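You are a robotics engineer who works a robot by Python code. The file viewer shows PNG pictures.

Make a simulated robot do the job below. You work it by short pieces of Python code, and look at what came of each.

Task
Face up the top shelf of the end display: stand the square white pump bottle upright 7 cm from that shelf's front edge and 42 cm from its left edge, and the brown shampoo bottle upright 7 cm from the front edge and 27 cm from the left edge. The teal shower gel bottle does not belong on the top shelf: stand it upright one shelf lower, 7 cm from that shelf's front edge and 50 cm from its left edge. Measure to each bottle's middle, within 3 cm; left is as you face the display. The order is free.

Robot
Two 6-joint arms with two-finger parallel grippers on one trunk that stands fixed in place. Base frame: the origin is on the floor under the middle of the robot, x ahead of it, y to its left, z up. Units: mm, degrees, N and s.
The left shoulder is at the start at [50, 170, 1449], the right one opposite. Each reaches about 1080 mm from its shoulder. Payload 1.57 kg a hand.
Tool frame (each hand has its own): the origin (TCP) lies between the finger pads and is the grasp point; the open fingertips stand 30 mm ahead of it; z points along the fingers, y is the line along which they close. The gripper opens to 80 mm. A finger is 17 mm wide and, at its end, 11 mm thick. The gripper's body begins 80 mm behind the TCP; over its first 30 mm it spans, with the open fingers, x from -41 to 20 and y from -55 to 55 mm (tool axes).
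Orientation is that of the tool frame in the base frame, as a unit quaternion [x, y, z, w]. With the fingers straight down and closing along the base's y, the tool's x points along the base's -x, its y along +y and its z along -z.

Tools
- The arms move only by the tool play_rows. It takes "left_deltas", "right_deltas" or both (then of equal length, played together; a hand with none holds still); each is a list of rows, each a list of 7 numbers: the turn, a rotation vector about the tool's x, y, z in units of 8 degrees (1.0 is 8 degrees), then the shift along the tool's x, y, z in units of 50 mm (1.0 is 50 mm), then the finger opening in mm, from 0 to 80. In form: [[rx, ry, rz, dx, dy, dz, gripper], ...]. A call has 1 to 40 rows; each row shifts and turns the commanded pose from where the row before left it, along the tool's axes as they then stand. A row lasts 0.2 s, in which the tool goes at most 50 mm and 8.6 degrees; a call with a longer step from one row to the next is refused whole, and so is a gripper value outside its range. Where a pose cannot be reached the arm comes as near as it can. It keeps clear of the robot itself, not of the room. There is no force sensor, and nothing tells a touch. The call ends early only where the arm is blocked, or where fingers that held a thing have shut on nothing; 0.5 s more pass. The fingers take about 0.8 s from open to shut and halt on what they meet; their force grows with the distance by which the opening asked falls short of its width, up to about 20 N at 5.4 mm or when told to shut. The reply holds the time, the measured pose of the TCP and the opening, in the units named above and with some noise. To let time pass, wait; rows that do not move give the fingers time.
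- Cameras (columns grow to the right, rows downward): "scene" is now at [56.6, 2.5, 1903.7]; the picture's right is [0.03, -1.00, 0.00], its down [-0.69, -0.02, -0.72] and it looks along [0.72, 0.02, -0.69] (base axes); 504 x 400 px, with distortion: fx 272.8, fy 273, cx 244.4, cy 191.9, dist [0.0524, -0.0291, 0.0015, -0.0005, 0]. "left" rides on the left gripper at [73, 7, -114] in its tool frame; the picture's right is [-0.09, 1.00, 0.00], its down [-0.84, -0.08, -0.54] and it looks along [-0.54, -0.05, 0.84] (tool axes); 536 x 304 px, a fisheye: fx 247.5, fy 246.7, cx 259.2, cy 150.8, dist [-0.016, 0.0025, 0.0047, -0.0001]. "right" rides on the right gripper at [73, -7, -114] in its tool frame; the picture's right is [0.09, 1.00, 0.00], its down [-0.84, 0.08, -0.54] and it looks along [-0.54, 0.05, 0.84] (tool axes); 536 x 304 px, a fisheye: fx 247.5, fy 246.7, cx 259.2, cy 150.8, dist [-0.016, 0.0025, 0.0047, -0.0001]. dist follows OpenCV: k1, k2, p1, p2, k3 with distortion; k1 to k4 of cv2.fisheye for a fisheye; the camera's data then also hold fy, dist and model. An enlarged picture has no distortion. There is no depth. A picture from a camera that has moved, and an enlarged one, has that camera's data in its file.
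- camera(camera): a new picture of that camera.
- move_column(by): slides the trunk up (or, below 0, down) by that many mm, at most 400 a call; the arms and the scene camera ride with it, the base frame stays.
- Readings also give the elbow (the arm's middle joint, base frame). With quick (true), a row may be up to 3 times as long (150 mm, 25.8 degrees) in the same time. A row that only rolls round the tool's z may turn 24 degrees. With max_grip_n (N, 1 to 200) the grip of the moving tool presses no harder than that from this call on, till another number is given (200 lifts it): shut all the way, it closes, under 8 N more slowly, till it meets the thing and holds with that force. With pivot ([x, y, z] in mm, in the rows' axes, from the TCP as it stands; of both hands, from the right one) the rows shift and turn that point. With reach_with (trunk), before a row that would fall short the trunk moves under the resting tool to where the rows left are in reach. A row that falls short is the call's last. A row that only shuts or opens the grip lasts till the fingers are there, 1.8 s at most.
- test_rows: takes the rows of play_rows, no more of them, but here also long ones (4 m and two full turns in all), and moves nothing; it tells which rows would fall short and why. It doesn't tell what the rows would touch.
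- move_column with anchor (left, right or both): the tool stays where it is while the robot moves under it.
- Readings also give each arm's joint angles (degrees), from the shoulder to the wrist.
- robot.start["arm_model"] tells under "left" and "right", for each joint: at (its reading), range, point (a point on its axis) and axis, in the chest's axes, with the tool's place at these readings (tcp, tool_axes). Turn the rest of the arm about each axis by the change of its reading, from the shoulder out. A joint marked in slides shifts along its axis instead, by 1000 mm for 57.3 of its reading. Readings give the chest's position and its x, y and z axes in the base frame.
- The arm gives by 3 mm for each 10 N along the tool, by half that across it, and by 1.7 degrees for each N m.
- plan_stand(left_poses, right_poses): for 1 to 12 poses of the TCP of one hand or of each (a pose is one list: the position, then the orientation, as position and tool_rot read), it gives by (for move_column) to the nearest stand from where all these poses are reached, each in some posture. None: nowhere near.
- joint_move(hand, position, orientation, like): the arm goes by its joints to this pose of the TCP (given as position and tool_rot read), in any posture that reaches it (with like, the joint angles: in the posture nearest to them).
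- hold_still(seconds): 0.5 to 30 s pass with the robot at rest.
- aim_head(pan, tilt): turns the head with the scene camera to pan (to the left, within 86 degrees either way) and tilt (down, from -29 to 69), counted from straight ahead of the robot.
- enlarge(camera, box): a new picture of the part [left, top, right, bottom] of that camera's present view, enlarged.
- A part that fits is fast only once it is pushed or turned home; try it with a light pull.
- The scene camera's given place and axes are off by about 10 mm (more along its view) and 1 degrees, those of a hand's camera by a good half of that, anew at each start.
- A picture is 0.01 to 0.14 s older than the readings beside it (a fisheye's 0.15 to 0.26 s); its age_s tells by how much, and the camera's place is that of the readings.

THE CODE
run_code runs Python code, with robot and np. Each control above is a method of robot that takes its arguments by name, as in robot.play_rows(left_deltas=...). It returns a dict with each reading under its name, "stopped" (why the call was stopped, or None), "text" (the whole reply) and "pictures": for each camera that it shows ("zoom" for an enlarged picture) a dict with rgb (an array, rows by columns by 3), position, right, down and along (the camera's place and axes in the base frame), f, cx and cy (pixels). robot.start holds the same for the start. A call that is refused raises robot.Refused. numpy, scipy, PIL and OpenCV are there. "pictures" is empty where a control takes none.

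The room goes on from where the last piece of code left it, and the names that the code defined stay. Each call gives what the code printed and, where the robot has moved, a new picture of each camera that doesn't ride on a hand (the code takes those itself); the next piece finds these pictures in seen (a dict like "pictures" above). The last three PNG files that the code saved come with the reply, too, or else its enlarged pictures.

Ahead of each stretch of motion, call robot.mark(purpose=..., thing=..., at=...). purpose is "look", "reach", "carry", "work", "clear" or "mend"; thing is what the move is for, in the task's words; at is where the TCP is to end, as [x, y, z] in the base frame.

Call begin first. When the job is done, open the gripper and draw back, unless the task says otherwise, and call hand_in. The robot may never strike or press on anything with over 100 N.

Request:
begin()

```text
The code runs in /workdir/runs/start0.
t: 0.0
left_position: [793.1, 169.7, 1227.1]
left_tool_rot: [0.0, 1.0, 0.0, 0.001]
left_opening: 79.9
left_joint angles: [0.0, 0.0, 8.9, 10.6, 0.0, -89.8, 0.0]
left_elbow: [688.4, 170.3, 1448.2]
right_position: [793.8, -169.7, 1226.9]
right_tool_rot: [0.0, 1.0, 0.0, -0.001]
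right_opening: 80.0
right_joint angles: [0.0, 0.0, 8.7, 10.8, 0.0, -90.0, 0.0]
right_elbow: [691.3, -171.1, 1447.7]
trunk travel left (down, up): [-954.0, 16.0]
chest position: [3.0, 0.2, 1447.5]
chest axes: [[1.0, 0.0, -0.0018], [0.0, 1.0, 0.0], [0.0018, 0.0, 1.0]]
head pan, tilt: [1.5, 43.8]
at 0 s; pictures: scene
```

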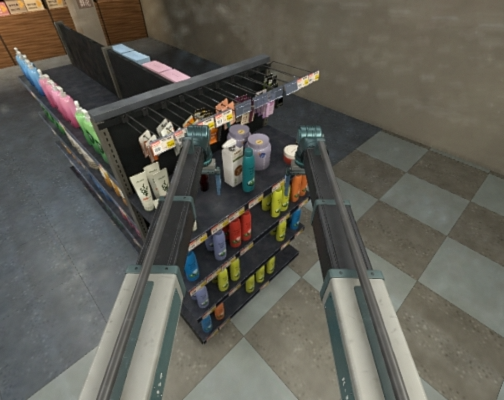

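```python
from PIL import Image
import json
def save(p,name):
    Image.fromarray(p['rgb']).save(name)
print({k:v for k,v in robot.start.items() if k not in('pictures','text')})
p=robot.start['pictures']['scene']
print({k:v for k,v in p.items() if k!='rgb'})
z=robot.enlarge(camera='scene',box=[120,60,340,280]); print(z['text'])
z0=z['pictures']['zoom']; save(z0,'z0.png'); print({k:v for k,v in z0.items() if k!='rgb'}, z0['rgb'].shape)
l0=robot.camera(camera='left')['pictures']['left']; save(l0,'l0.png')
r0=robot.camera(camera='right')['pictures']['right']; save(r0,'r0.png')
print({k:v for k,v in l0.items() if k!='rgb'})
```

```text
{'stopped': None, 't': 0.0, 'left_position': [793.1, 169.7, 1227.1], 'left_tool_rot': [0.0, 1.0, 0.0, 0.001], 'left_opening': 79.9, 'left_joint angles': [0.0, 0.0, 8.9, 10.6, 0.0, -89.8, 0.0], 'left_elbow': [688.4, 170.3, 1448.2], 'right_position': [793.8, -169.7, 1226.9], 'right_tool_rot': [0.0, 1.0, 0.0, -0.001], 'right_opening': 80.0, 'right_joint angles': [0.0, 0.0, 8.7, 10.8, 0.0, -90.0, 0.0], 'right_elbow': [691.3, -171.1, 1447.7], 'trunk travel left (down, up)': [-954.0, 16.0], 'chest position': [3.0, 0.2, 1447.5], 'chest axes': [[1.0, 0.0, -0.0018], [0.0, 1.0, 0.0], [0.0018, 0.0, 1.0]], 'head pan, tilt': [1.5, 43.8], 'arm_model': {'left': {'at': [-0.01, 0.0, 8.95, 10.59, -0.05, -89.82, 0.01], 'range': [[-107.0, 107.0], [0.0, 0.0], [0.0, 14.0], [0.0, 14.0], [-164.0, 164.0], [-115.0, 115.0], [-172.0, 172.0]], 'point': [[47.6, 170.0, -109.2], [47.4, 170.0, 0.8], [483.6, 169.9, 1.6], [688.4, 169.8, 1.9], [688.4, 169.8, 1.9], [788.4, 169.8, 2.1], [788.7, 169.9, -62.9]], 'axis': [[-0.0018, 0.0, 1.0], [0.0, 0.0, 0.0], [1.0, -0.0002, 0.0018], [1.0, -0.0002, 0.0018], [-1.0, 0.0002, -0.0018], [-0.0002, -1.0, -0.0009], [-0.005, -0.0009, 1.0]], 'slides':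 [False, False, True, True, False, False, False], 'tcp': [789.5, 170.0, -217.9], 'tool_axes': [[-1.0, 0.0, -0.005], [0.0, 1.0, 0.0009], [0.005, 0.0009, -1.0]]}, 'right': {'at': [0.0, 0.01, 8.72, 10.84, 0.0, -89.96, 0.0], 'range': [[-107.0, 107.0], [0.0, 0.0], [0.0, 14.0], [0.0, 14.0], [-164.0, 164.0], [-115.0, 115.0], [-172.0, 172.0]], 'point': [[47.6, -170.0, -109.2], [47.4, -170.0, 0.8], [479.6, -170.0, 1.6], [688.9, -170.0, 1.9], [688.9, -170.0, 1.9], [788.9, -170.0, 2.1], [789.1, -170.0, -62.9]], 'axis': [[0.0018, 0.0, -1.0], [0.0, 0.0, 0.0], [1.0, 0.0, 0.0018], [1.0, 0.0, 0.0018], [1.0, 0.0, 0.0018], [0.0, -1.0, 0.0001], [0.0025, -0.0001, -1.0]], 'slides': [False, False, True, True, False, False, False], 'tcp': [789.4, -170.0, -217.9], 'tool_axes': [[-1.0, 0.0001, -0.0025], [0.0001, 1.0, -0.0001], [0.0025, -0.0001, -1.0]]}}}
{'position': array([  56.6,    2.5, 1903.7]), 'right': array([ 0.0263, -0.9997,  0.    ]), 'down': array([-0.6927, -0.0182, -0.721 ]), 'along': array([ 0.7208,  0.019 , -0.6929]), 'f': 272.8, 'cx': 244.4, 'cy': 191.9, 'fy': 273.0, 'dist': array([ 0.0524, -0.0291,  0.0015, -0.0005,  0.    ]), 'model': 'radial', 'age_s': 0.027}
1.81 times; it has an f, cx and cy of its own
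{'position': array([  56.6,    2.5, 1903.7]), 'right': array([ 0.0263, -0.9997,  0.    ]), 'down': array([-0.6927, -0.0182, -0.721 ]), 'along': array([ 0.7208,  0.019 , -0.6929]), 'f': 494.8, 'cx': 277.3, 'cy': 236.8, 'age_s': 0.027} (396, 504, 3)
{'position': array([ 719.3,  175.8, 1341.3]), 'right': array([0.0925, 0.9958, 0.0013]), 'down': array([ 0.8357, -0.0783,  0.5434]), 'along': array([ 0.5412, -0.0492, -0.8394]), 'f': 247.5, 'cx': 259.2, 'cy': 150.8, 'fy': 246.7, 'dist': array([-0.016 ,  0.0025,  0.0047, -0.0001]), 'model': 'fisheye', 'age_s': 0.24}
at 0 s; pictures: z0.png, l0.png, r0.png
```

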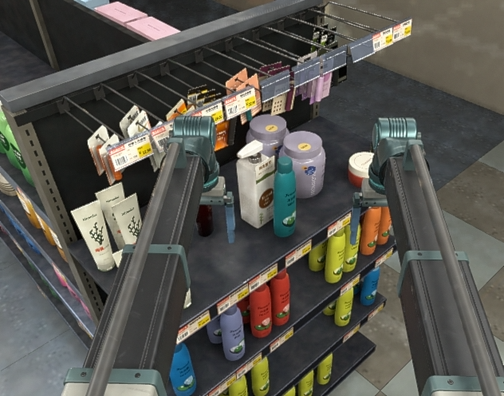

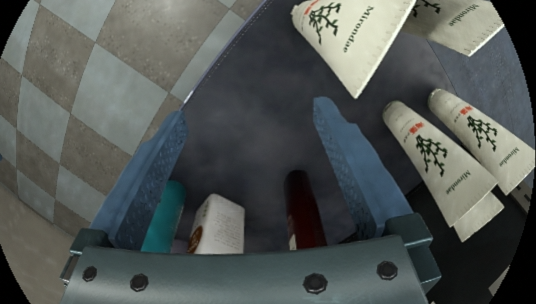

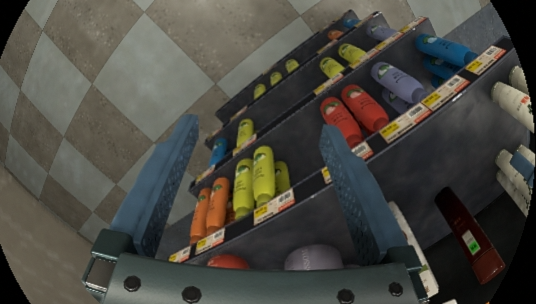

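```python
def zoom(box,name,cam='scene',up=2):
    p=robot.enlarge(camera=cam,box=box)['pictures']['zoom']
    im=Image.fromarray(p['rgb']); im=im.resize((im.width*up,im.height*up),Image.LANCZOS); im.save(name)
    q=dict(p); q['f']=p['f']*up; q['cx']=(p['cx']+.5)*up-.5; q['cy']=(p['cy']+.5)*up-.5; q['rgb']=np.array(im)
    print(name,im.size,q['f'],q['cx'],q['cy'])
    return q
za=zoom([195,120,295,200],'za.png')
zb=zoom([170,170,310,280],'zb.png')
zc=zoom([160,230,310,350],'zc.png')
```

```text
za.png (1008, 792) 2707.8 498.1 711.3
zb.png (1008, 792) 1971.8 535.5 158.9
zc.png (1008, 792) 1835.2 566.7 -254.1
at 0 s; pictures: za.png, zb.png, zc.png
```

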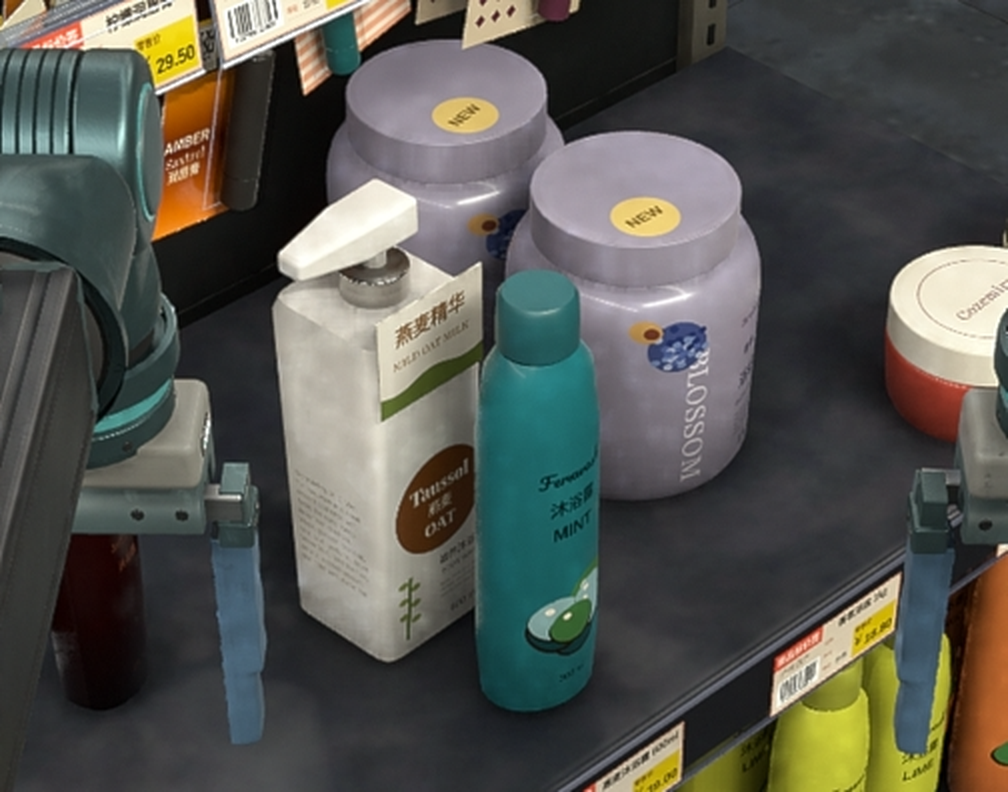

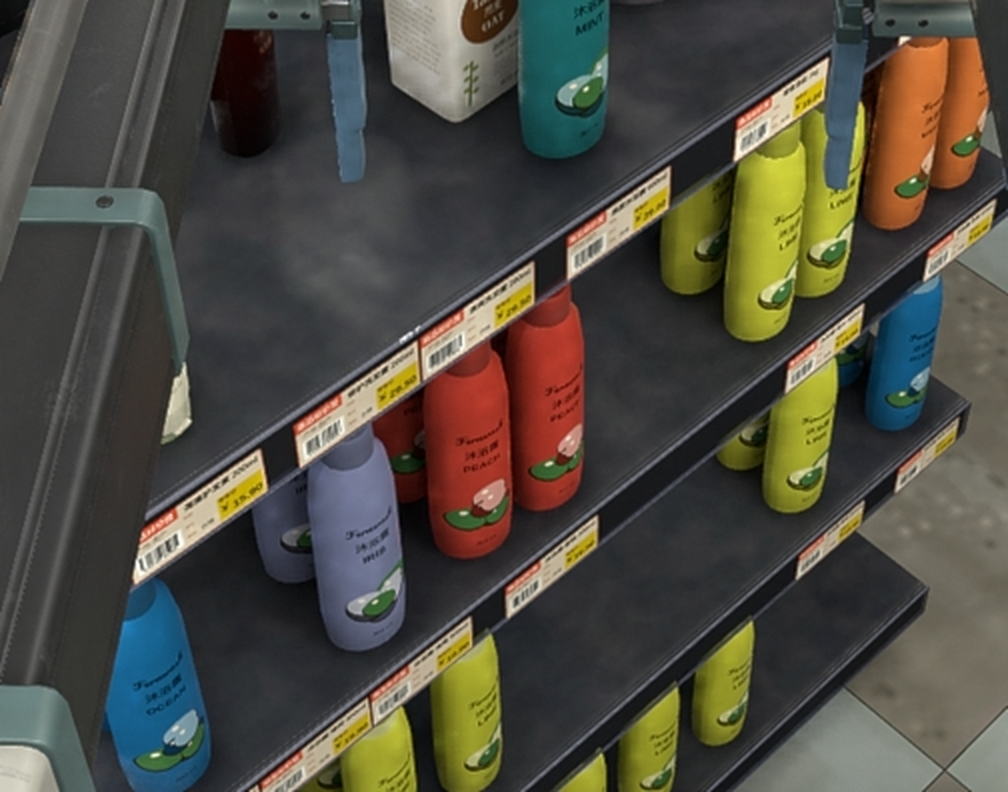

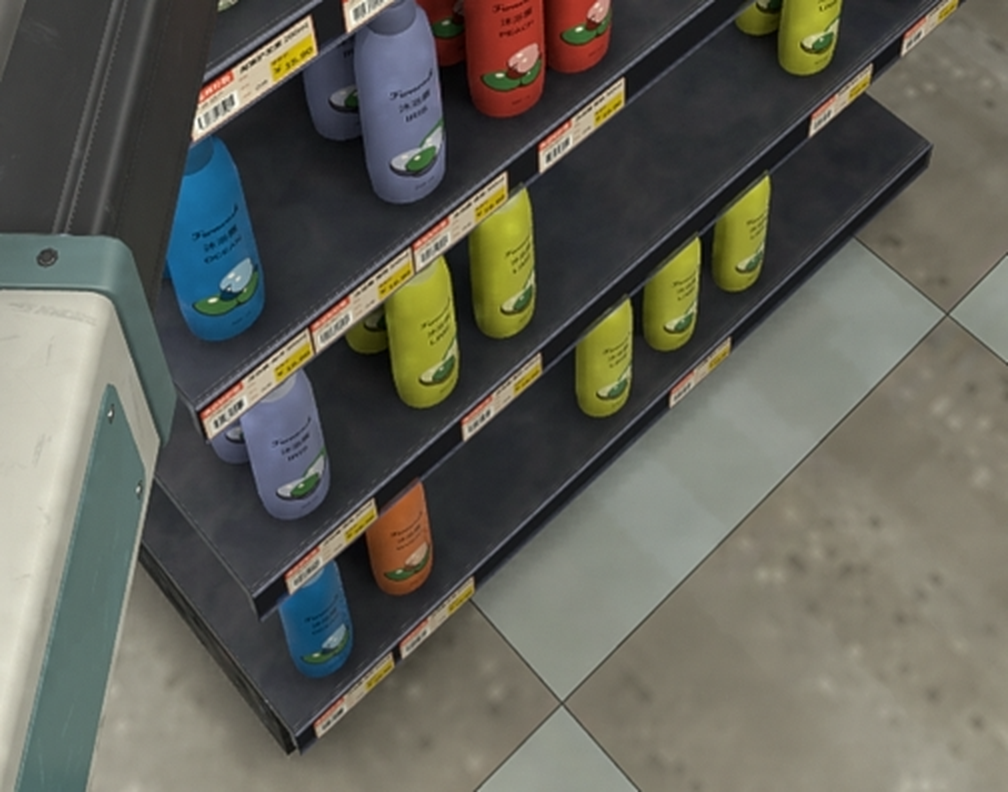

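```python
import cv2
def ray(p,u,v):
    if p.get('model')=='fisheye':
        K=np.array([[p['f'],0,p['cx']],[0,p['fy'],p['cy']],[0,0,1]])
        x,y=cv2.fisheye.undistortPoints(np.array([[[u,v]]],float),K,np.array(p['dist']))[0,0]
    elif p.get('model')=='radial':
        K=np.array([[p['f'],0,p['cx']],[0,p['fy'],p['cy']],[0,0,1]])
        x,y=cv2.undistortPoints(np.array([[[u,v]]],float),K,np.array(p['dist']))[0,0]
    else:
        x,y=(u-p['cx'])/p['f'],(v-p['cy'])/p['f']
    d=x*p['right']+y*p['down']+p['along']
    return np.array(p['position'],float),d/np.linalg.norm(d)
def proj(p,X):
    X=np.atleast_2d(np.array(X,float))-p['position']
    c=np.stack([X@p['right'],X@p['down'],X@p['along']],1)
    if p.get('model')=='fisheye':
        r=np.hypot(c[:,0],c[:,1]); th=np.arctan2(r,c[:,2]); k=p['dist']
        td=th*(1+k[0]*th**2+k[1]*th**4+k[2]*th**6+k[3]*th**8)
        return np.stack([p['f']*td*c[:,0]/r+p['cx'],p['fy']*td*c[:,1]/r+p['cy']],1)
    if p.get('model')=='radial':
        K=np.array([[p['f'],0,p['cx']],[0,p['fy'],p['cy']],[0,0,1]])
        return cv2.projectPoints(c,np.zeros(3),np.zeros(3),K,np.array(p['dist']))[0][:,0]
    return np.stack([p['f']*c[:,0]/c[:,2]+p['cx'],p['f']*c[:,1]/c[:,2]+p['cy']],1)
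def onz(p,u,v,z):
    o,d=ray(p,u,v); return o+d*(z-o[2])/d[2]
def tri(*obs):
    A=np.zeros((3,3));b=np.zeros(3);R=[ray(*o) for o in obs]
    for o,d in R:
        M=np.eye(3)-np.outer(d,d);A+=M;b+=M@o
    X=np.linalg.solve(A,b)
    return X.round(1),[round(float(np.linalg.norm(np.cross(X-o,d))),1) for o,d in R]
np.set_printoptions(suppress=True,precision=3,linewidth=150)
ra=zoom([300,10,536,190],'ra.png','right')
rb=zoom([150,110,380,290],'rb.png','right')
rc=zoom([360,140,536,304],'rc.png','right')
```

```text
ra.png (1072, 1072) 250.0 536.1 536.1
rb.png (1072, 1072) 929.4 503.7 292.5
rc.png (1072, 1072) 250.0 536.1 536.1
at 0 s; pictures: ra.png, rb.png, rc.png
```

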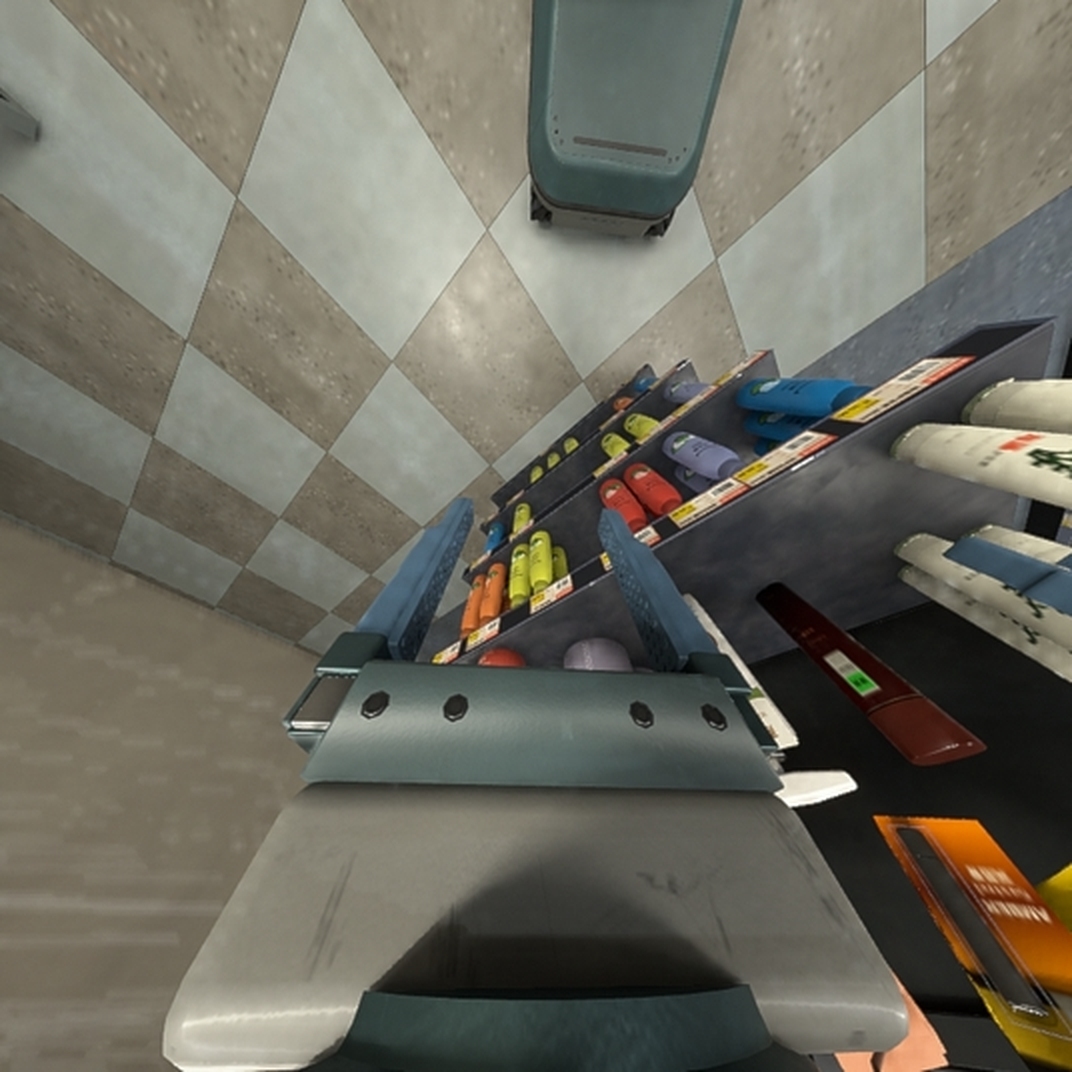

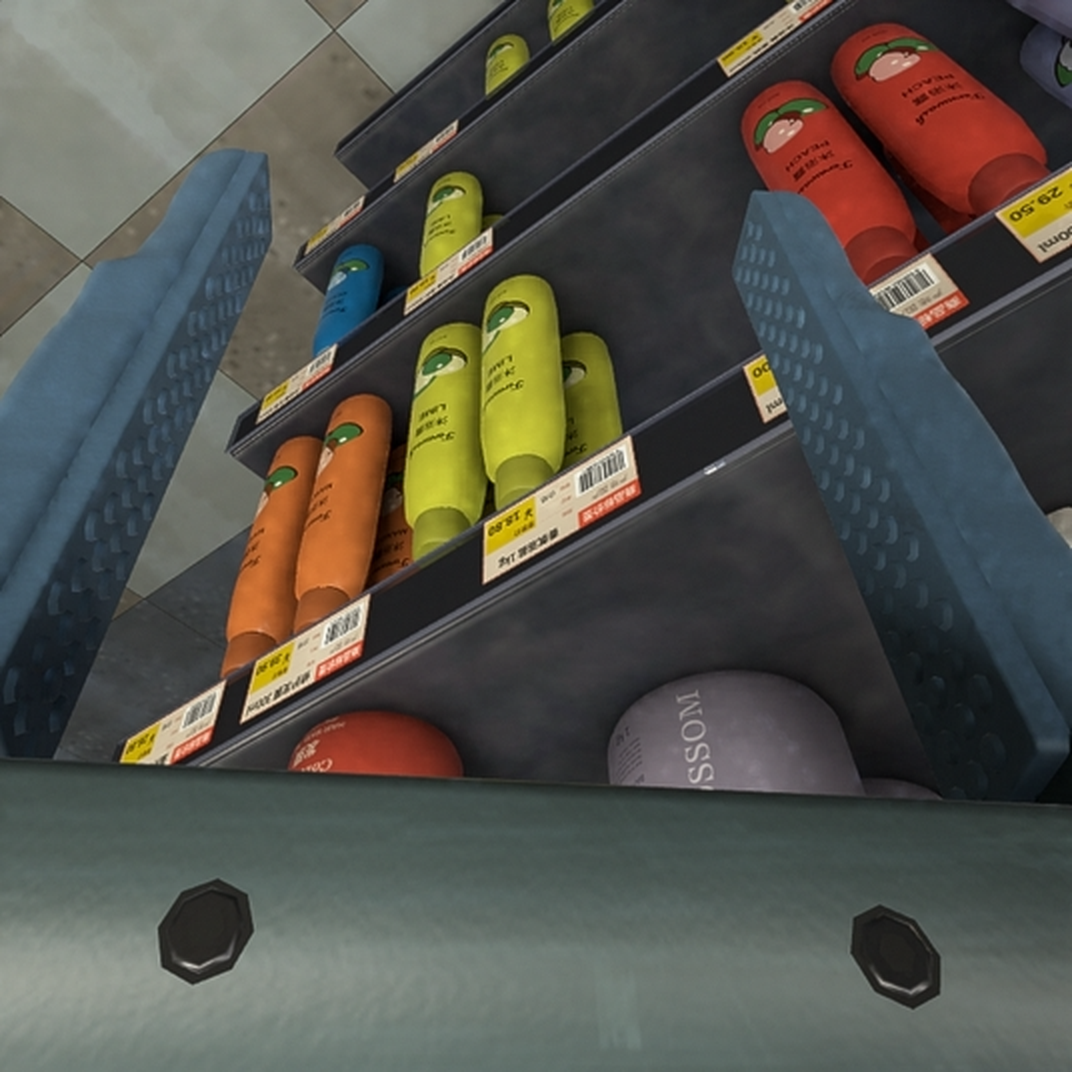

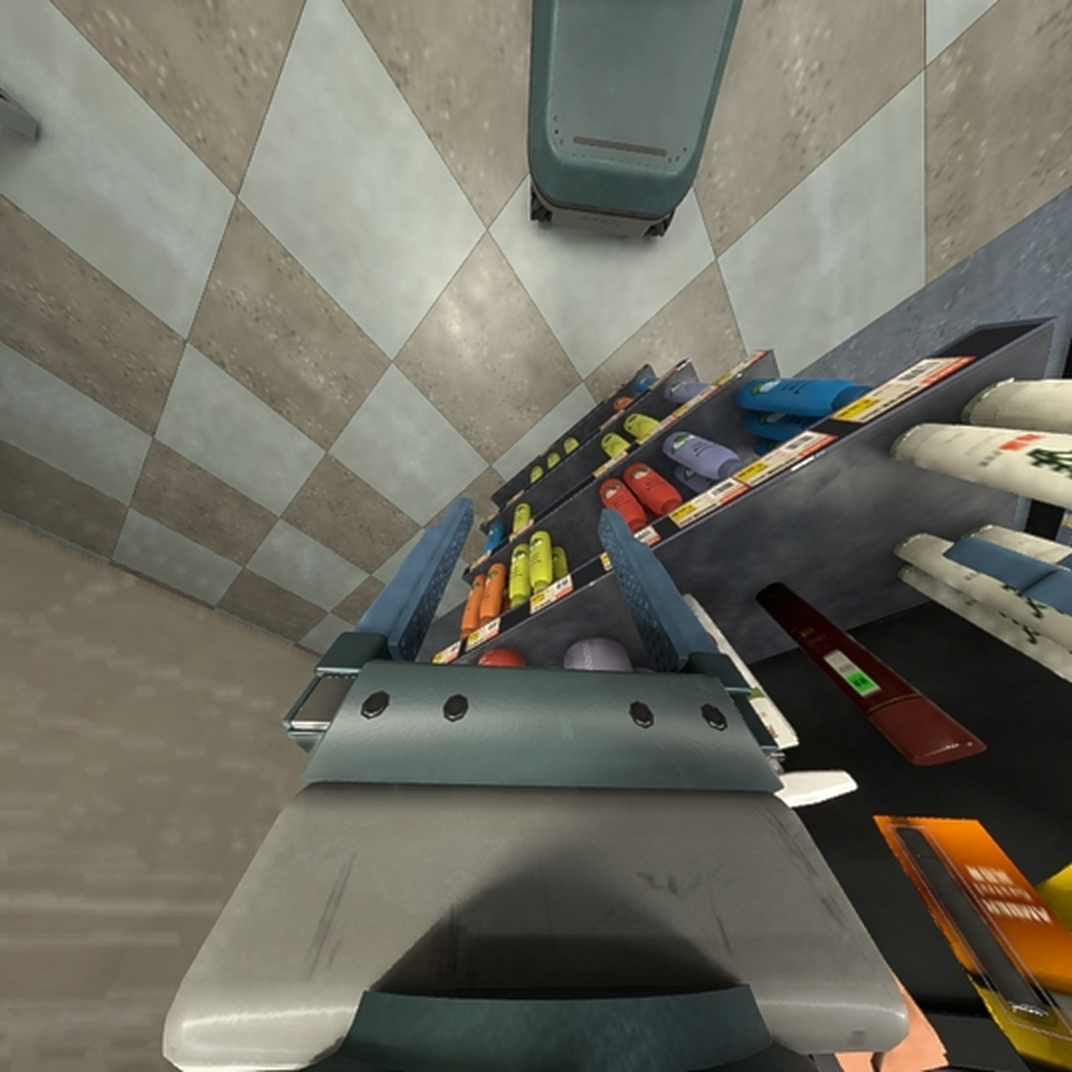

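```python
print({k:v for k,v in ra.items() if k!='rgb'}); print({k:v for k,v in rb.items() if k!='rgb'})
# label 18.80 on top shelf
print(tri((za,771,654),(rb,641,494)))
print(tri((za,900,571),(rb,483,584)))
print(tri((za,771,716),(rb,631,435)))
print(tri((zb,829,57),(rb,483,584)))
# right corners
print('bottom shelf R',tri((zb,927,590),(rb,337,156)))
print('2nd shelf R',tri((zb,969,406),(rb,296,268)))
print('floor',tri((zc,947,315),(rb,335,31)), tri((zc,562,703),(ra,584,381)))
print('3rd shelf L',tri((zc,196,408),(ra,773,350)))
print('2nd shelf L',tri((zc,254,597),(ra,692,359)))
print('label top 15.90',tri((zb,261,449),(ra,858,424)),tri((zb,134,531),(ra,976,357)))
la=zoom([300,10,536,190],'la.png','left')
lb=zoom([130,20,380,270],'lb.png','left')
zd=zoom([120,85,240,220],'zd.png')
```

```text
{'position': array([ 719.6, -175.8, 1342.1]), 'right': array([-0.092,  0.996, -0.001]), 'down': array([0.838, 0.078, 0.54 ]), 'along': array([ 0.538,  0.049, -0.841]), 'f': 250.0, 'cx': 536.1, 'cy': 536.1, 'age_s': 0.245}
{'position': array([ 719.6, -175.8, 1342.1]), 'right': array([-0.092,  0.996, -0.001]), 'down': array([0.838, 0.078, 0.54 ]), 'along': array([ 0.538,  0.049, -0.841]), 'f': 929.4, 'cx': 503.7, 'cy': 292.5, 'age_s': 0.245}
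(array([ 978.9,  -97.3, 1066.3]), [7.0, 7.0])
(array([1001.4, -156.9, 1097.9]), [6.5, 6.5])
(array([ 978.8,  -98.5, 1028.9]), [8.7, 8.7])
(array([ 999.1, -157. , 1099.8]), [6.5, 6.5])
bottom shelf R (array([1342. , -393.5,    6.7]), [13.8, 13.8])
2nd shelf R (array([1372.7, -402.2,  296.3]), [12.4, 12.4])
floor (array([1185.7, -412.9, -115.6]), [11.8, 11.8]) (array([715.1,  36.3, -36.6]), [13.1, 13.1])
3rd shelf L (array([631.8, 270.4, 738. ]), [7.3, 7.3])
2nd shelf L (array([630.1, 270.9, 431.2]), [10.9, 10.9])
label top 15.90 (array([ 727.1,  174. , 1042.6]), [6.7, 6.7]) (array([ 663.7,  231.3, 1050.5]), [5.0, 5.0])
la.png (1072, 1072) 250.0 536.1 536.1
lb.png (1072, 1072) 854.2 558.3 566.9
zd.png (1008, 792) 1607.8 879.7 626.3
at 0 s; pictures: la.png, lb.png, zd.png
```

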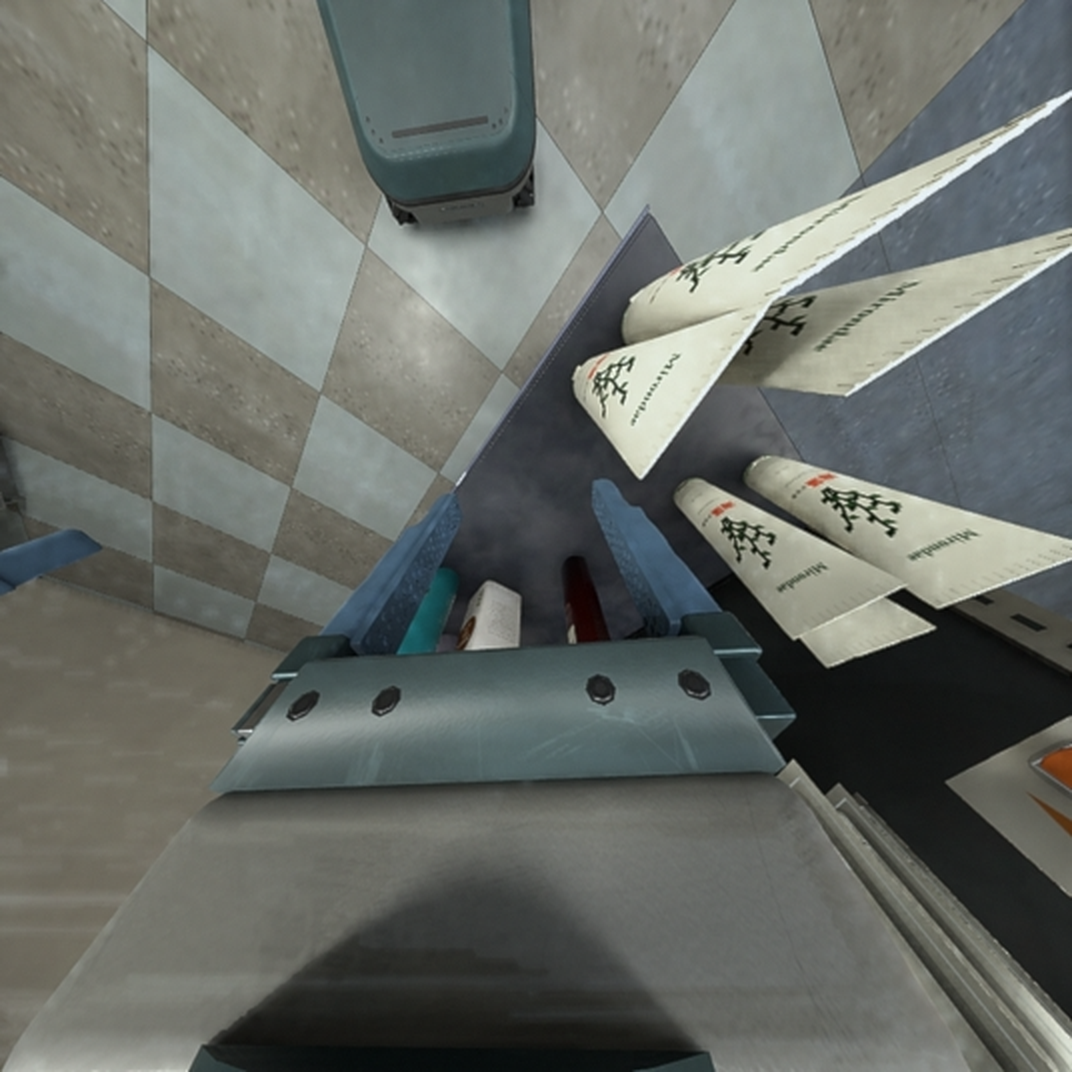

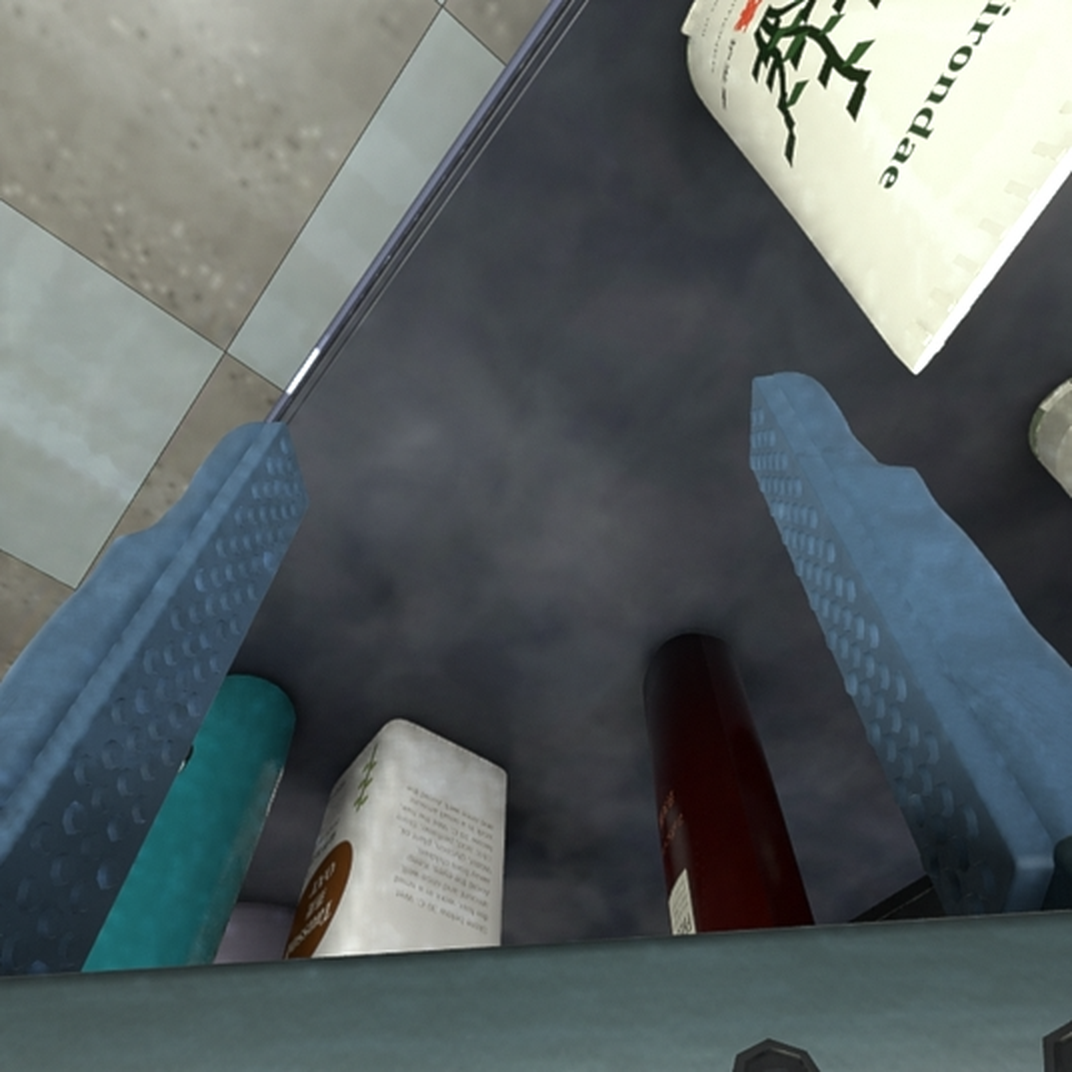

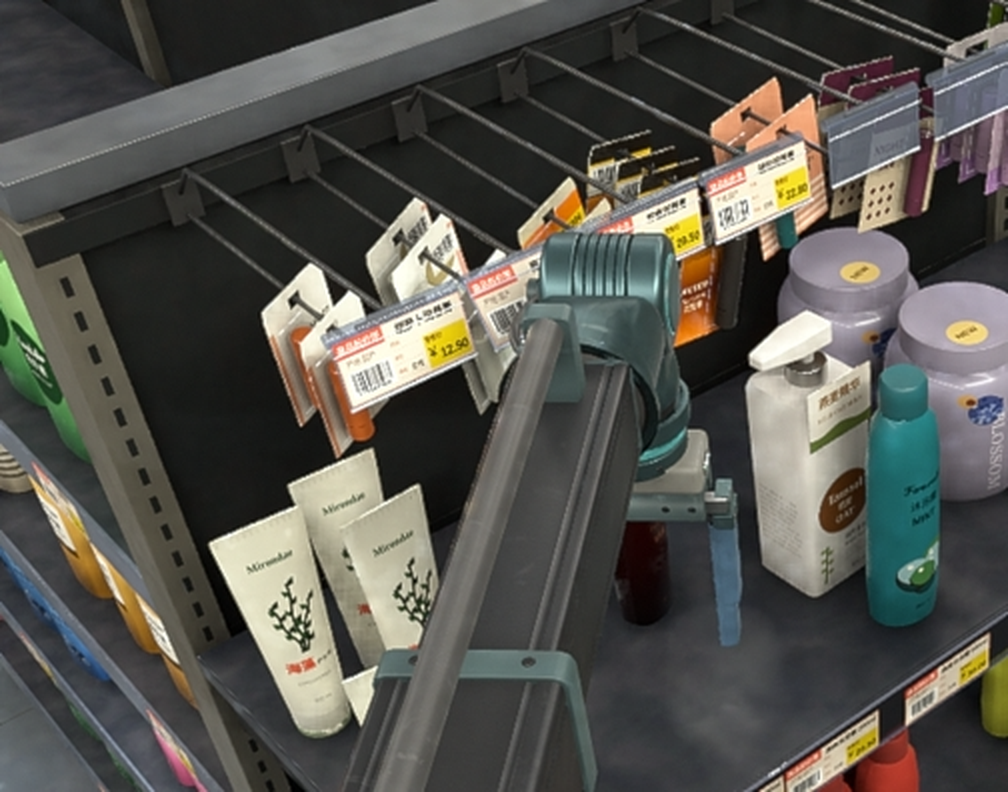

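```python
for n,p,pts in [('zc',zc,[(562,703),(947,315)]),('ra',ra,[(584,381),(487,231),(393,362),(492,467),(329,453),(237,197),(186,341),(718,259),(926,69)]),('rb',rb,[(335,31),(82,261)]),('la',la,[(502,371),(603,211),(366,246),(322,394),(440,473),(292,487),(150,275),(151,412),(147,43)]),('lb',lb,[(226,351),(441,5)])]:
    for q in pts: print(n,q,onz(p,*q,0).round())
ze=zoom([170,280,330,400],'ze.png')
zf=zoom([320,160,504,380],'zf.png')
zg=zoom([235,55,345,200],'zg.png')
```

```text
zc (562, 703) [697.  24.   0.]
zc (947, 315) [1119. -400.    0.]
ra (584, 381) [720.  42.   0.]
ra (487, 231) [ 303. -392.   -0.]
ra (393, 362) [ 728. -810.    0.]
ra (492, 467) [1157. -377.    0.]
ra (329, 453) [ 1162. -1231.     0.]
ra (237, 197) [  304. -1241.     0.]
ra (186, 341) [  734. -1672.     0.]
ra (718, 259) [293. 464.   0.]
ra (926, 69) [-129.  879.    0.]
rb (335, 31) [1151. -383.    0.]
rb (82, 261) [1582. -809.    0.]
la (502, 371) [693.  27.   0.]
la (603, 211) [267. 453.   0.]
la (366, 246) [ 271. -404.    0.]
la (322, 394) [ 704. -825.    0.]
la (440, 473) [1124. -390.    0.]
la (292, 487) [ 1125. -1249.     0.]
la (150, 275) [  268. -1257.     0.]
la (151, 412) [  700. -1688.     0.]
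la (147, 43) [-158. -837.    0.]
lb (226, 351) [1123. -396.    0.]
lb (441, 5) [696.  25.   0.]
ze.png (1008, 792) 1736.0 468.9 -520.1
zf.png (1008, 792) 1001.0 44.7 116.7
zg.png (1008, 792) 1502.8 254.9 747.1
at 0 s; pictures: ze.png, zf.png, zg.png
```

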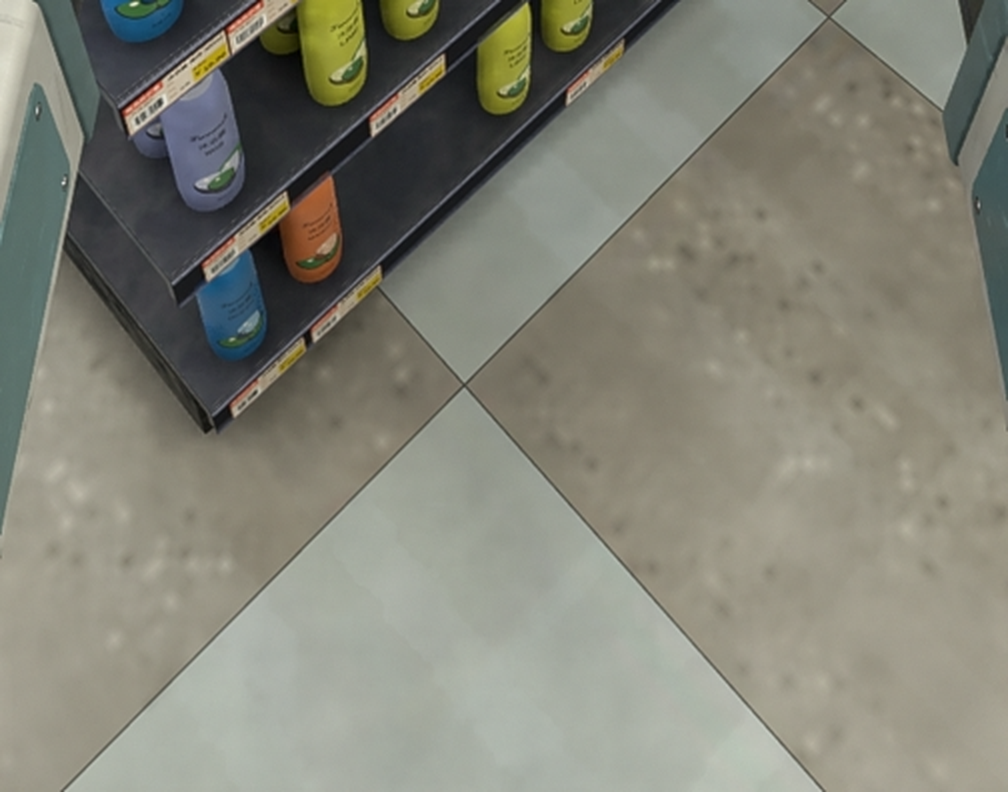

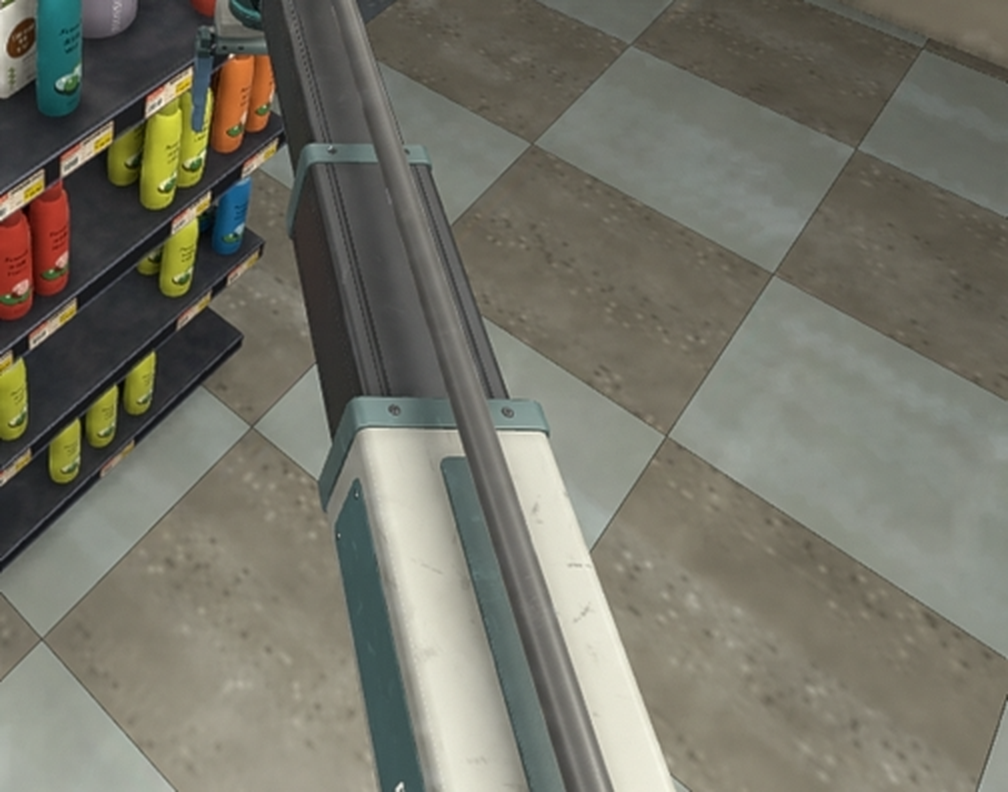

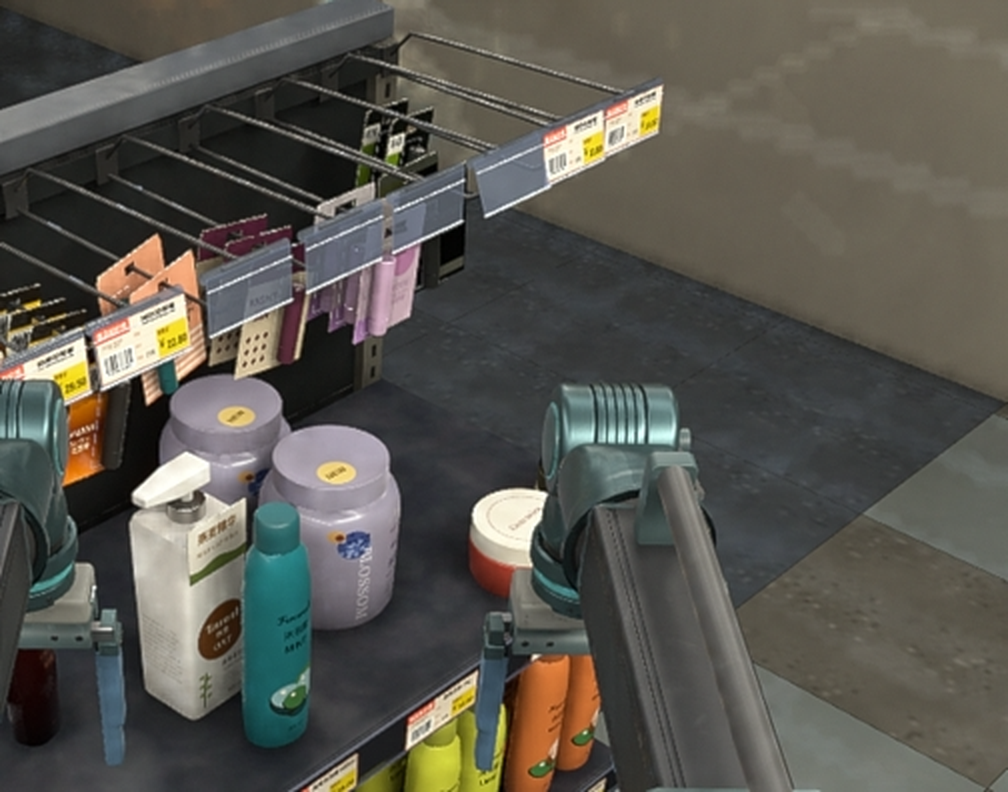

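```python
from scipy.optimize import least_squares
from scipy.spatial.transform import Rotation as Rot
for q in (za,zb,zc,zd,ze,zf,zg,z0): q['cam']='scene'
for q in (la,lb,l0): q['cam']='left'
for q in (ra,rb,rc,r0): q['cam']='right'
CAL={c:np.zeros(6) for c in('scene','left','right')}
def cor(p,cal=None):
    c=(cal or CAL)[p['cam']]
    M=np.stack([p['right'],p['down'],p['along']],1)
    U,_,V=np.linalg.svd(M);M=U@V
    q=dict(p); q['position']=p['position']+M@c[3:]
    M=M@Rot.from_rotvec(np.radians(c[:3])).as_matrix()
    q['right'],q['down'],q['along']=M.T
    return q
floor=[(zc,562,703),(zc,947,315),(ze,464,385),(ze,829,18),(zf,667,437),(zf,775,274),(zf,532,143),(zf,857,148),(zf,630,46),(zf,251,427),(zf,43,640)]+[(ra,*q) for q in [(584,381),(487,231),(393,362),(492,467),(329,453),(237,197),(186,341),(718,259),(926,69)]]+[(rb,335,31),(rb,82,261),(lb,226,351),(lb,441,5)]+[(la,*q) for q in [(502,371),(603,211),(366,246),(322,394),(440,473),(292,487),(150,275),(151,412),(147,43)]]
fidx=[]
for p,u,v in floor:
    X=onz(p,u,v,0)[:2]-[705,30]; fidx.append((round((X[0]-X[1])/2**.5/600),round((X[0]+X[1])/2**.5/600)))
pts={
'l18_tl':[(za,771,654),(rb,641,494),(zb,735,120)],
'l18_tr':[(za,900,571),(rb,483,584),(zb,829,57)],
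'l18_bl':[(za,771,716),(rb,631,435),(zb,734,163)],
's1R':[(zb,927,590),(rb,337,156)],
's2R':[(zb,969,406),(rb,296,268)],
's3L':[(zc,196,408),(ra,773,350)],
's2L':[(zc,254,597),(ra,692,359)],
'l15_tr':[(zb,261,449),(ra,858,424)],
's4L':[(la,648,207),(ra,1056,318)],
'pumpcorner':[(za,388,661),(lb,395,719)],
'tubeA':[(zd,210,541),(la,1080,548)][:1]+[],
'tubeA2':[(zd,299,506),(la,938,608)],
'tubeB':[(zd,420,484),(la,795,639)],
'tubeC':[(zd,373,448),(la,828,667)],
'tubeC2':[(zd,289,484),(la,935,628)],
'l3a':[(zb,864,304),(rb,404,316)],
'l3b':[(zb,598,516),(rb,727,78)],
}
pts={k:v for k,v in pts.items() if len(v)>1}
def toolpose(r,h): return np.array(r[h+'_position']),Rot.from_quat(r[h+'_tool_rot']).as_matrix()
PL,RL=toolpose(robot.start,'left');PR,RR=toolpose(robot.start,'right')
def angres(p,u,v,X,sig=1.5):
    o,d=ray(p,u,v); e=X-o; e/=np.linalg.norm(e)
    return (proj(p,X)[0]-[u,v])/sig
def solve():
    names=list(pts)
    x0=np.concatenate([np.zeros(18),[705,30,-45,600,7,30],np.concatenate([tri(*pts[k])[0] for k in names])])
    def f(x):
        cal=dict(scene=x[:6],left=x[6:12],right=x[12:18]); cache={}
        def C(p):
            if id(p) not in cache: cache[id(p)]=cor(p,cal)
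            return cache[id(p)]
        r=[x[:6]/[.7,.7,.7,7,7,12],x[6:12]/[.4,.4,.4,4,4,6],x[12:18]/[.4,.4,.4,4,4,6]]
        gx,gy,ga,gs,hw,tz=x[18:24];a=np.radians(ga)
        r.append([(tz-30)/1,(hw-7.5)/1.5])
        for (p,u,v),(i,j) in zip(floor,fidx):
            X=np.array([gx+gs*(i*np.cos(a)-j*np.sin(a)),gy+gs*(i*np.sin(a)+j*np.cos(a)),0]); r.append(angres(C(p),u,v,X))
        for n,k in enumerate(names):
            for p,u,v in pts[k]: r.append(angres(C(p),u,v,x[24+3*n:27+3*n],2 if p['f']<1000 else 3))
        for p,P,R,ob in[(lb,PL,RL,[(287,424,1,-1),(308,495,-1,-1),(753,378,1,1),(751,463,-1,1)]),(rb,PR,RR,[(267,154,1,-1),(271,236,-1,-1),(752,192,1,1),(733,272,-1,1)])]:
            for u,v,sx,sy in ob: r.append(angres(C(p),u,v,P+R@[sx*hw,sy*40,tz],7))
        r.append(angres(C(za),247,743,PL+RL@[hw,-45,tz],6)); r.append(angres(C(za),912,752,PR+RR@[hw,45,tz],6))
        return np.concatenate(r)
    s=least_squares(f,x0,loss='soft_l1',x_scale='jac')
    x=s.x; CAL.update(scene=x[:6],left=x[6:12],right=x[12:18])
    print(CAL,x[18:24],'rms',np.sqrt(np.mean(s.fun**2)),np.abs(s.fun).max())
    for n,k in enumerate(names): print(k,x[24+3*n:27+3*n].round(1),tri(*[(cor(p),u,v) for p,u,v in pts[k]])[1])
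    return s
s=solve(); print(s.fun[-20:])
```

```text
{'scene': array([ 0.408, -0.494,  0.141,  0.962, -0.904,  6.449]), 'left': array([-0.347,  0.255,  0.255,  6.201,  5.024, 10.349]), 'right': array([ 0.346,  0.029,  0.323, -1.642, -1.485,  4.579])} [715.051  41.145 -44.852 599.204   7.685  29.855] rms 0.4485234703214145 1.7248226066717696
l18_tl [1006.3  -91.1 1042.2] [1.3, 0.7, 0.6]
l18_tr [1066.4 -155.7 1045. ] [0.3, 0.3, 0.3]
l18_bl [1000.9  -92.6 1009.2] [0.2, 0.0, 0.3]
s1R [1280.  -362.3  122.9] [0.8, 0.8]
s2R [1288.  -365.4  418.9] [0.8, 0.8]
s3L [637.  274.9 741.9] [1.0, 1.0]
s2L [633.7 273.7 442.5] [1.1, 1.1]
l15_tr [ 733.   179.7 1040.6] [0.4, 0.4]
s4L [ 636.8  274.2 1050.8] [0.1, 0.1]
pumpcorner [ 983.2   87.3 1058. ] [0.3, 0.3]
tubeA2 [ 871.7  413.7 1234. ] [0.5, 0.5]
tubeB [ 892.6  338.2 1235.9] [0.1, 0.1]
tubeC [ 932.2  380.2 1235.2] [0.1, 0.1]
tubeC2 [ 892.4  426.5 1234.4] [0.2, 0.2]
l3a [1130.7 -218.   733.1] [0.2, 0.2]
l3b [919.4  -7.7 732.9] [0.3, 0.3]
[ 0.138 -0.231  0.325  0.703 -0.231  0.26  -0.305 -0.212  0.266 -0.13   0.295 -0.095 -0.179 -0.068 -0.332 -0.305 -0.619 -0.542  0.205 -0.39 ]
at 0 s; pictures: none, as the robot has not moved
```

```python
ang=np.radians(-44.85); EA=np.array([np.cos(ang),np.sin(ang),0]); EB=np.array([-np.sin(ang),np.cos(ang),0]); O=np.array([636.,274,0])
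def S(X): X=np.array(X)-O; return np.array([X@EA,X@EB,X[2]]).round(1)
def W(a,b,z): return O+a*EA+b*EB+[0,0,z]
for k in pts: print(k,S(tri(*[(cor(p),u,v) for p,u,v in pts[k]])[0]))
def sz(p,u,v,z): return S(onz(cor(p),u,v,z))
for n,q in dict(pump_near=(za,388,661),pump_left=(za,299,606),pump_r=(za,474,612),pump_near_l=(lb,395,719),pump_left_l=(lb,508,770),teal_front=(za,530,711),teal_l=(za,481,685),teal_r=(za,592,675),teal_lb=(lb,250,674),brown_f=(za,100,709),brown_lb=(lb,695,633),brown_ra=(ra,768,586),backR=(za,728,48),backL=(zd,200,657),jar=(za,640,500),cream=(za,940,440),leftedge=(la,800,457),front_l=(lb,555,0),front_l2=(lb,588,0),front_l3=(lb,290,420),front_l4=(lb,268,418)).items(): print(n,sz(*q,1050))
for n,q in dict(red2=(zb,545,510),red1=(zb,470,557),lime=(zb,757,341),lime_back=(zb,692,294),lime2=(zb,818,297),red2r=(rb,785,82),limer=(rb,520,276),limebr=(rb,583,333)).items(): print(n,sz(*q,742))
print('pump nozzle',S(tri((cor(za),283,262),(cor(ra),853,780))[0]),tri((cor(za),283,262),(cor(ra),853,780))[1])
print('shoulders',S([50,170,0]),S([50,-170,0]),'tcp',S(PL),S(PR))
Image.fromarray(ra['rgb'][540:900,660:1072]).resize((1236,1080),Image.LANCZOS).save('a.png')
Image.fromarray(r0['rgb'][160:304,370:536]).resize((996,864),Image.LANCZOS).save('b.png')
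```

```text
l18_tl [ 520.     2.3 1042.7]
l18_tr [ 608.    -1.4 1045.4]
l18_bl [ 517.2   -2.5 1009.1]
s1R [905.2   2.9 123.3]
s2R [913.1   6.3 419.2]
s3L [  0.1   0.8 741.7]
s2L [ -1.6  -1.1 442.9]
l15_tr [ 135.2    1.5 1040.6]
s4L [   0.3    0.7 1050.5]
pumpcorner [ 377.7  112.5 1057.9]
tubeA2 [  68.5  265.2 1233.7]
tubeB [ 136.6  226.5 1236. ]
tubeC [ 135.1  284.2 1235.2]
tubeC2 [  74.2  288.9 1234.5]
l3a [697.8   0.  733.1]
l3b [399.6   0.  732.8]
pump_near [ 382.9  118.9 1050. ]
pump_left [ 378.1  177.3 1050. ]
pump_r [ 435.3  116.3 1050. ]
pump_near_l [ 385.1  115.9 1050. ]
pump_left_l [ 378.9  175.4 1050. ]
teal_front [ 407.1   48.6 1050. ]
teal_l [ 402.9   76.9 1050. ]
teal_r [ 444.6   46.2 1050. ]
teal_lb [ 402.5   52.5 1050. ]
brown_f [ 266.1  185.9 1050. ]
brown_lb [ 264.4  186.7 1050. ]
brown_ra [ 277.9  184.4 1050. ]
backR [ 905.6  391.6 1050. ]
backL [   2.2  390.5 1050. ]
jar [ 552.2  120.7 1050. ]
cream [ 696.8   48.7 1050. ]
leftedge [   1.9  285.4 1050. ]
front_l [ 130.     0.1 1050. ]
front_l2 [ 124.2    7.2 1050. ]
front_l3 [ 287.3    6.3 1050. ]
front_l4 [ 291.5   -0.1 1050. ]
red2 [370.9  25.1 742. ]
red1 [304.8  32.3 742. ]
lime [600.8  27.7 742. ]
lime_back [600.5  96.7 742. ]
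lime2 [670.3  25.3 742. ]
red2r [371.3  23.5 742. ]
limer [601.7  26.3 742. ]
limebr [597.3  98.1 742. ]
pump nozzle [ 358.5  145.2 1268.6] [1.1, 1.1]
shoulders [-342.1 -487.     0. ] [-102.3 -728.1    0. ] tcp [ 184.9   36.9 1227.1] [ 424.8 -203.3 1226.9]
at 0 s; pictures: a.png, b.png
```

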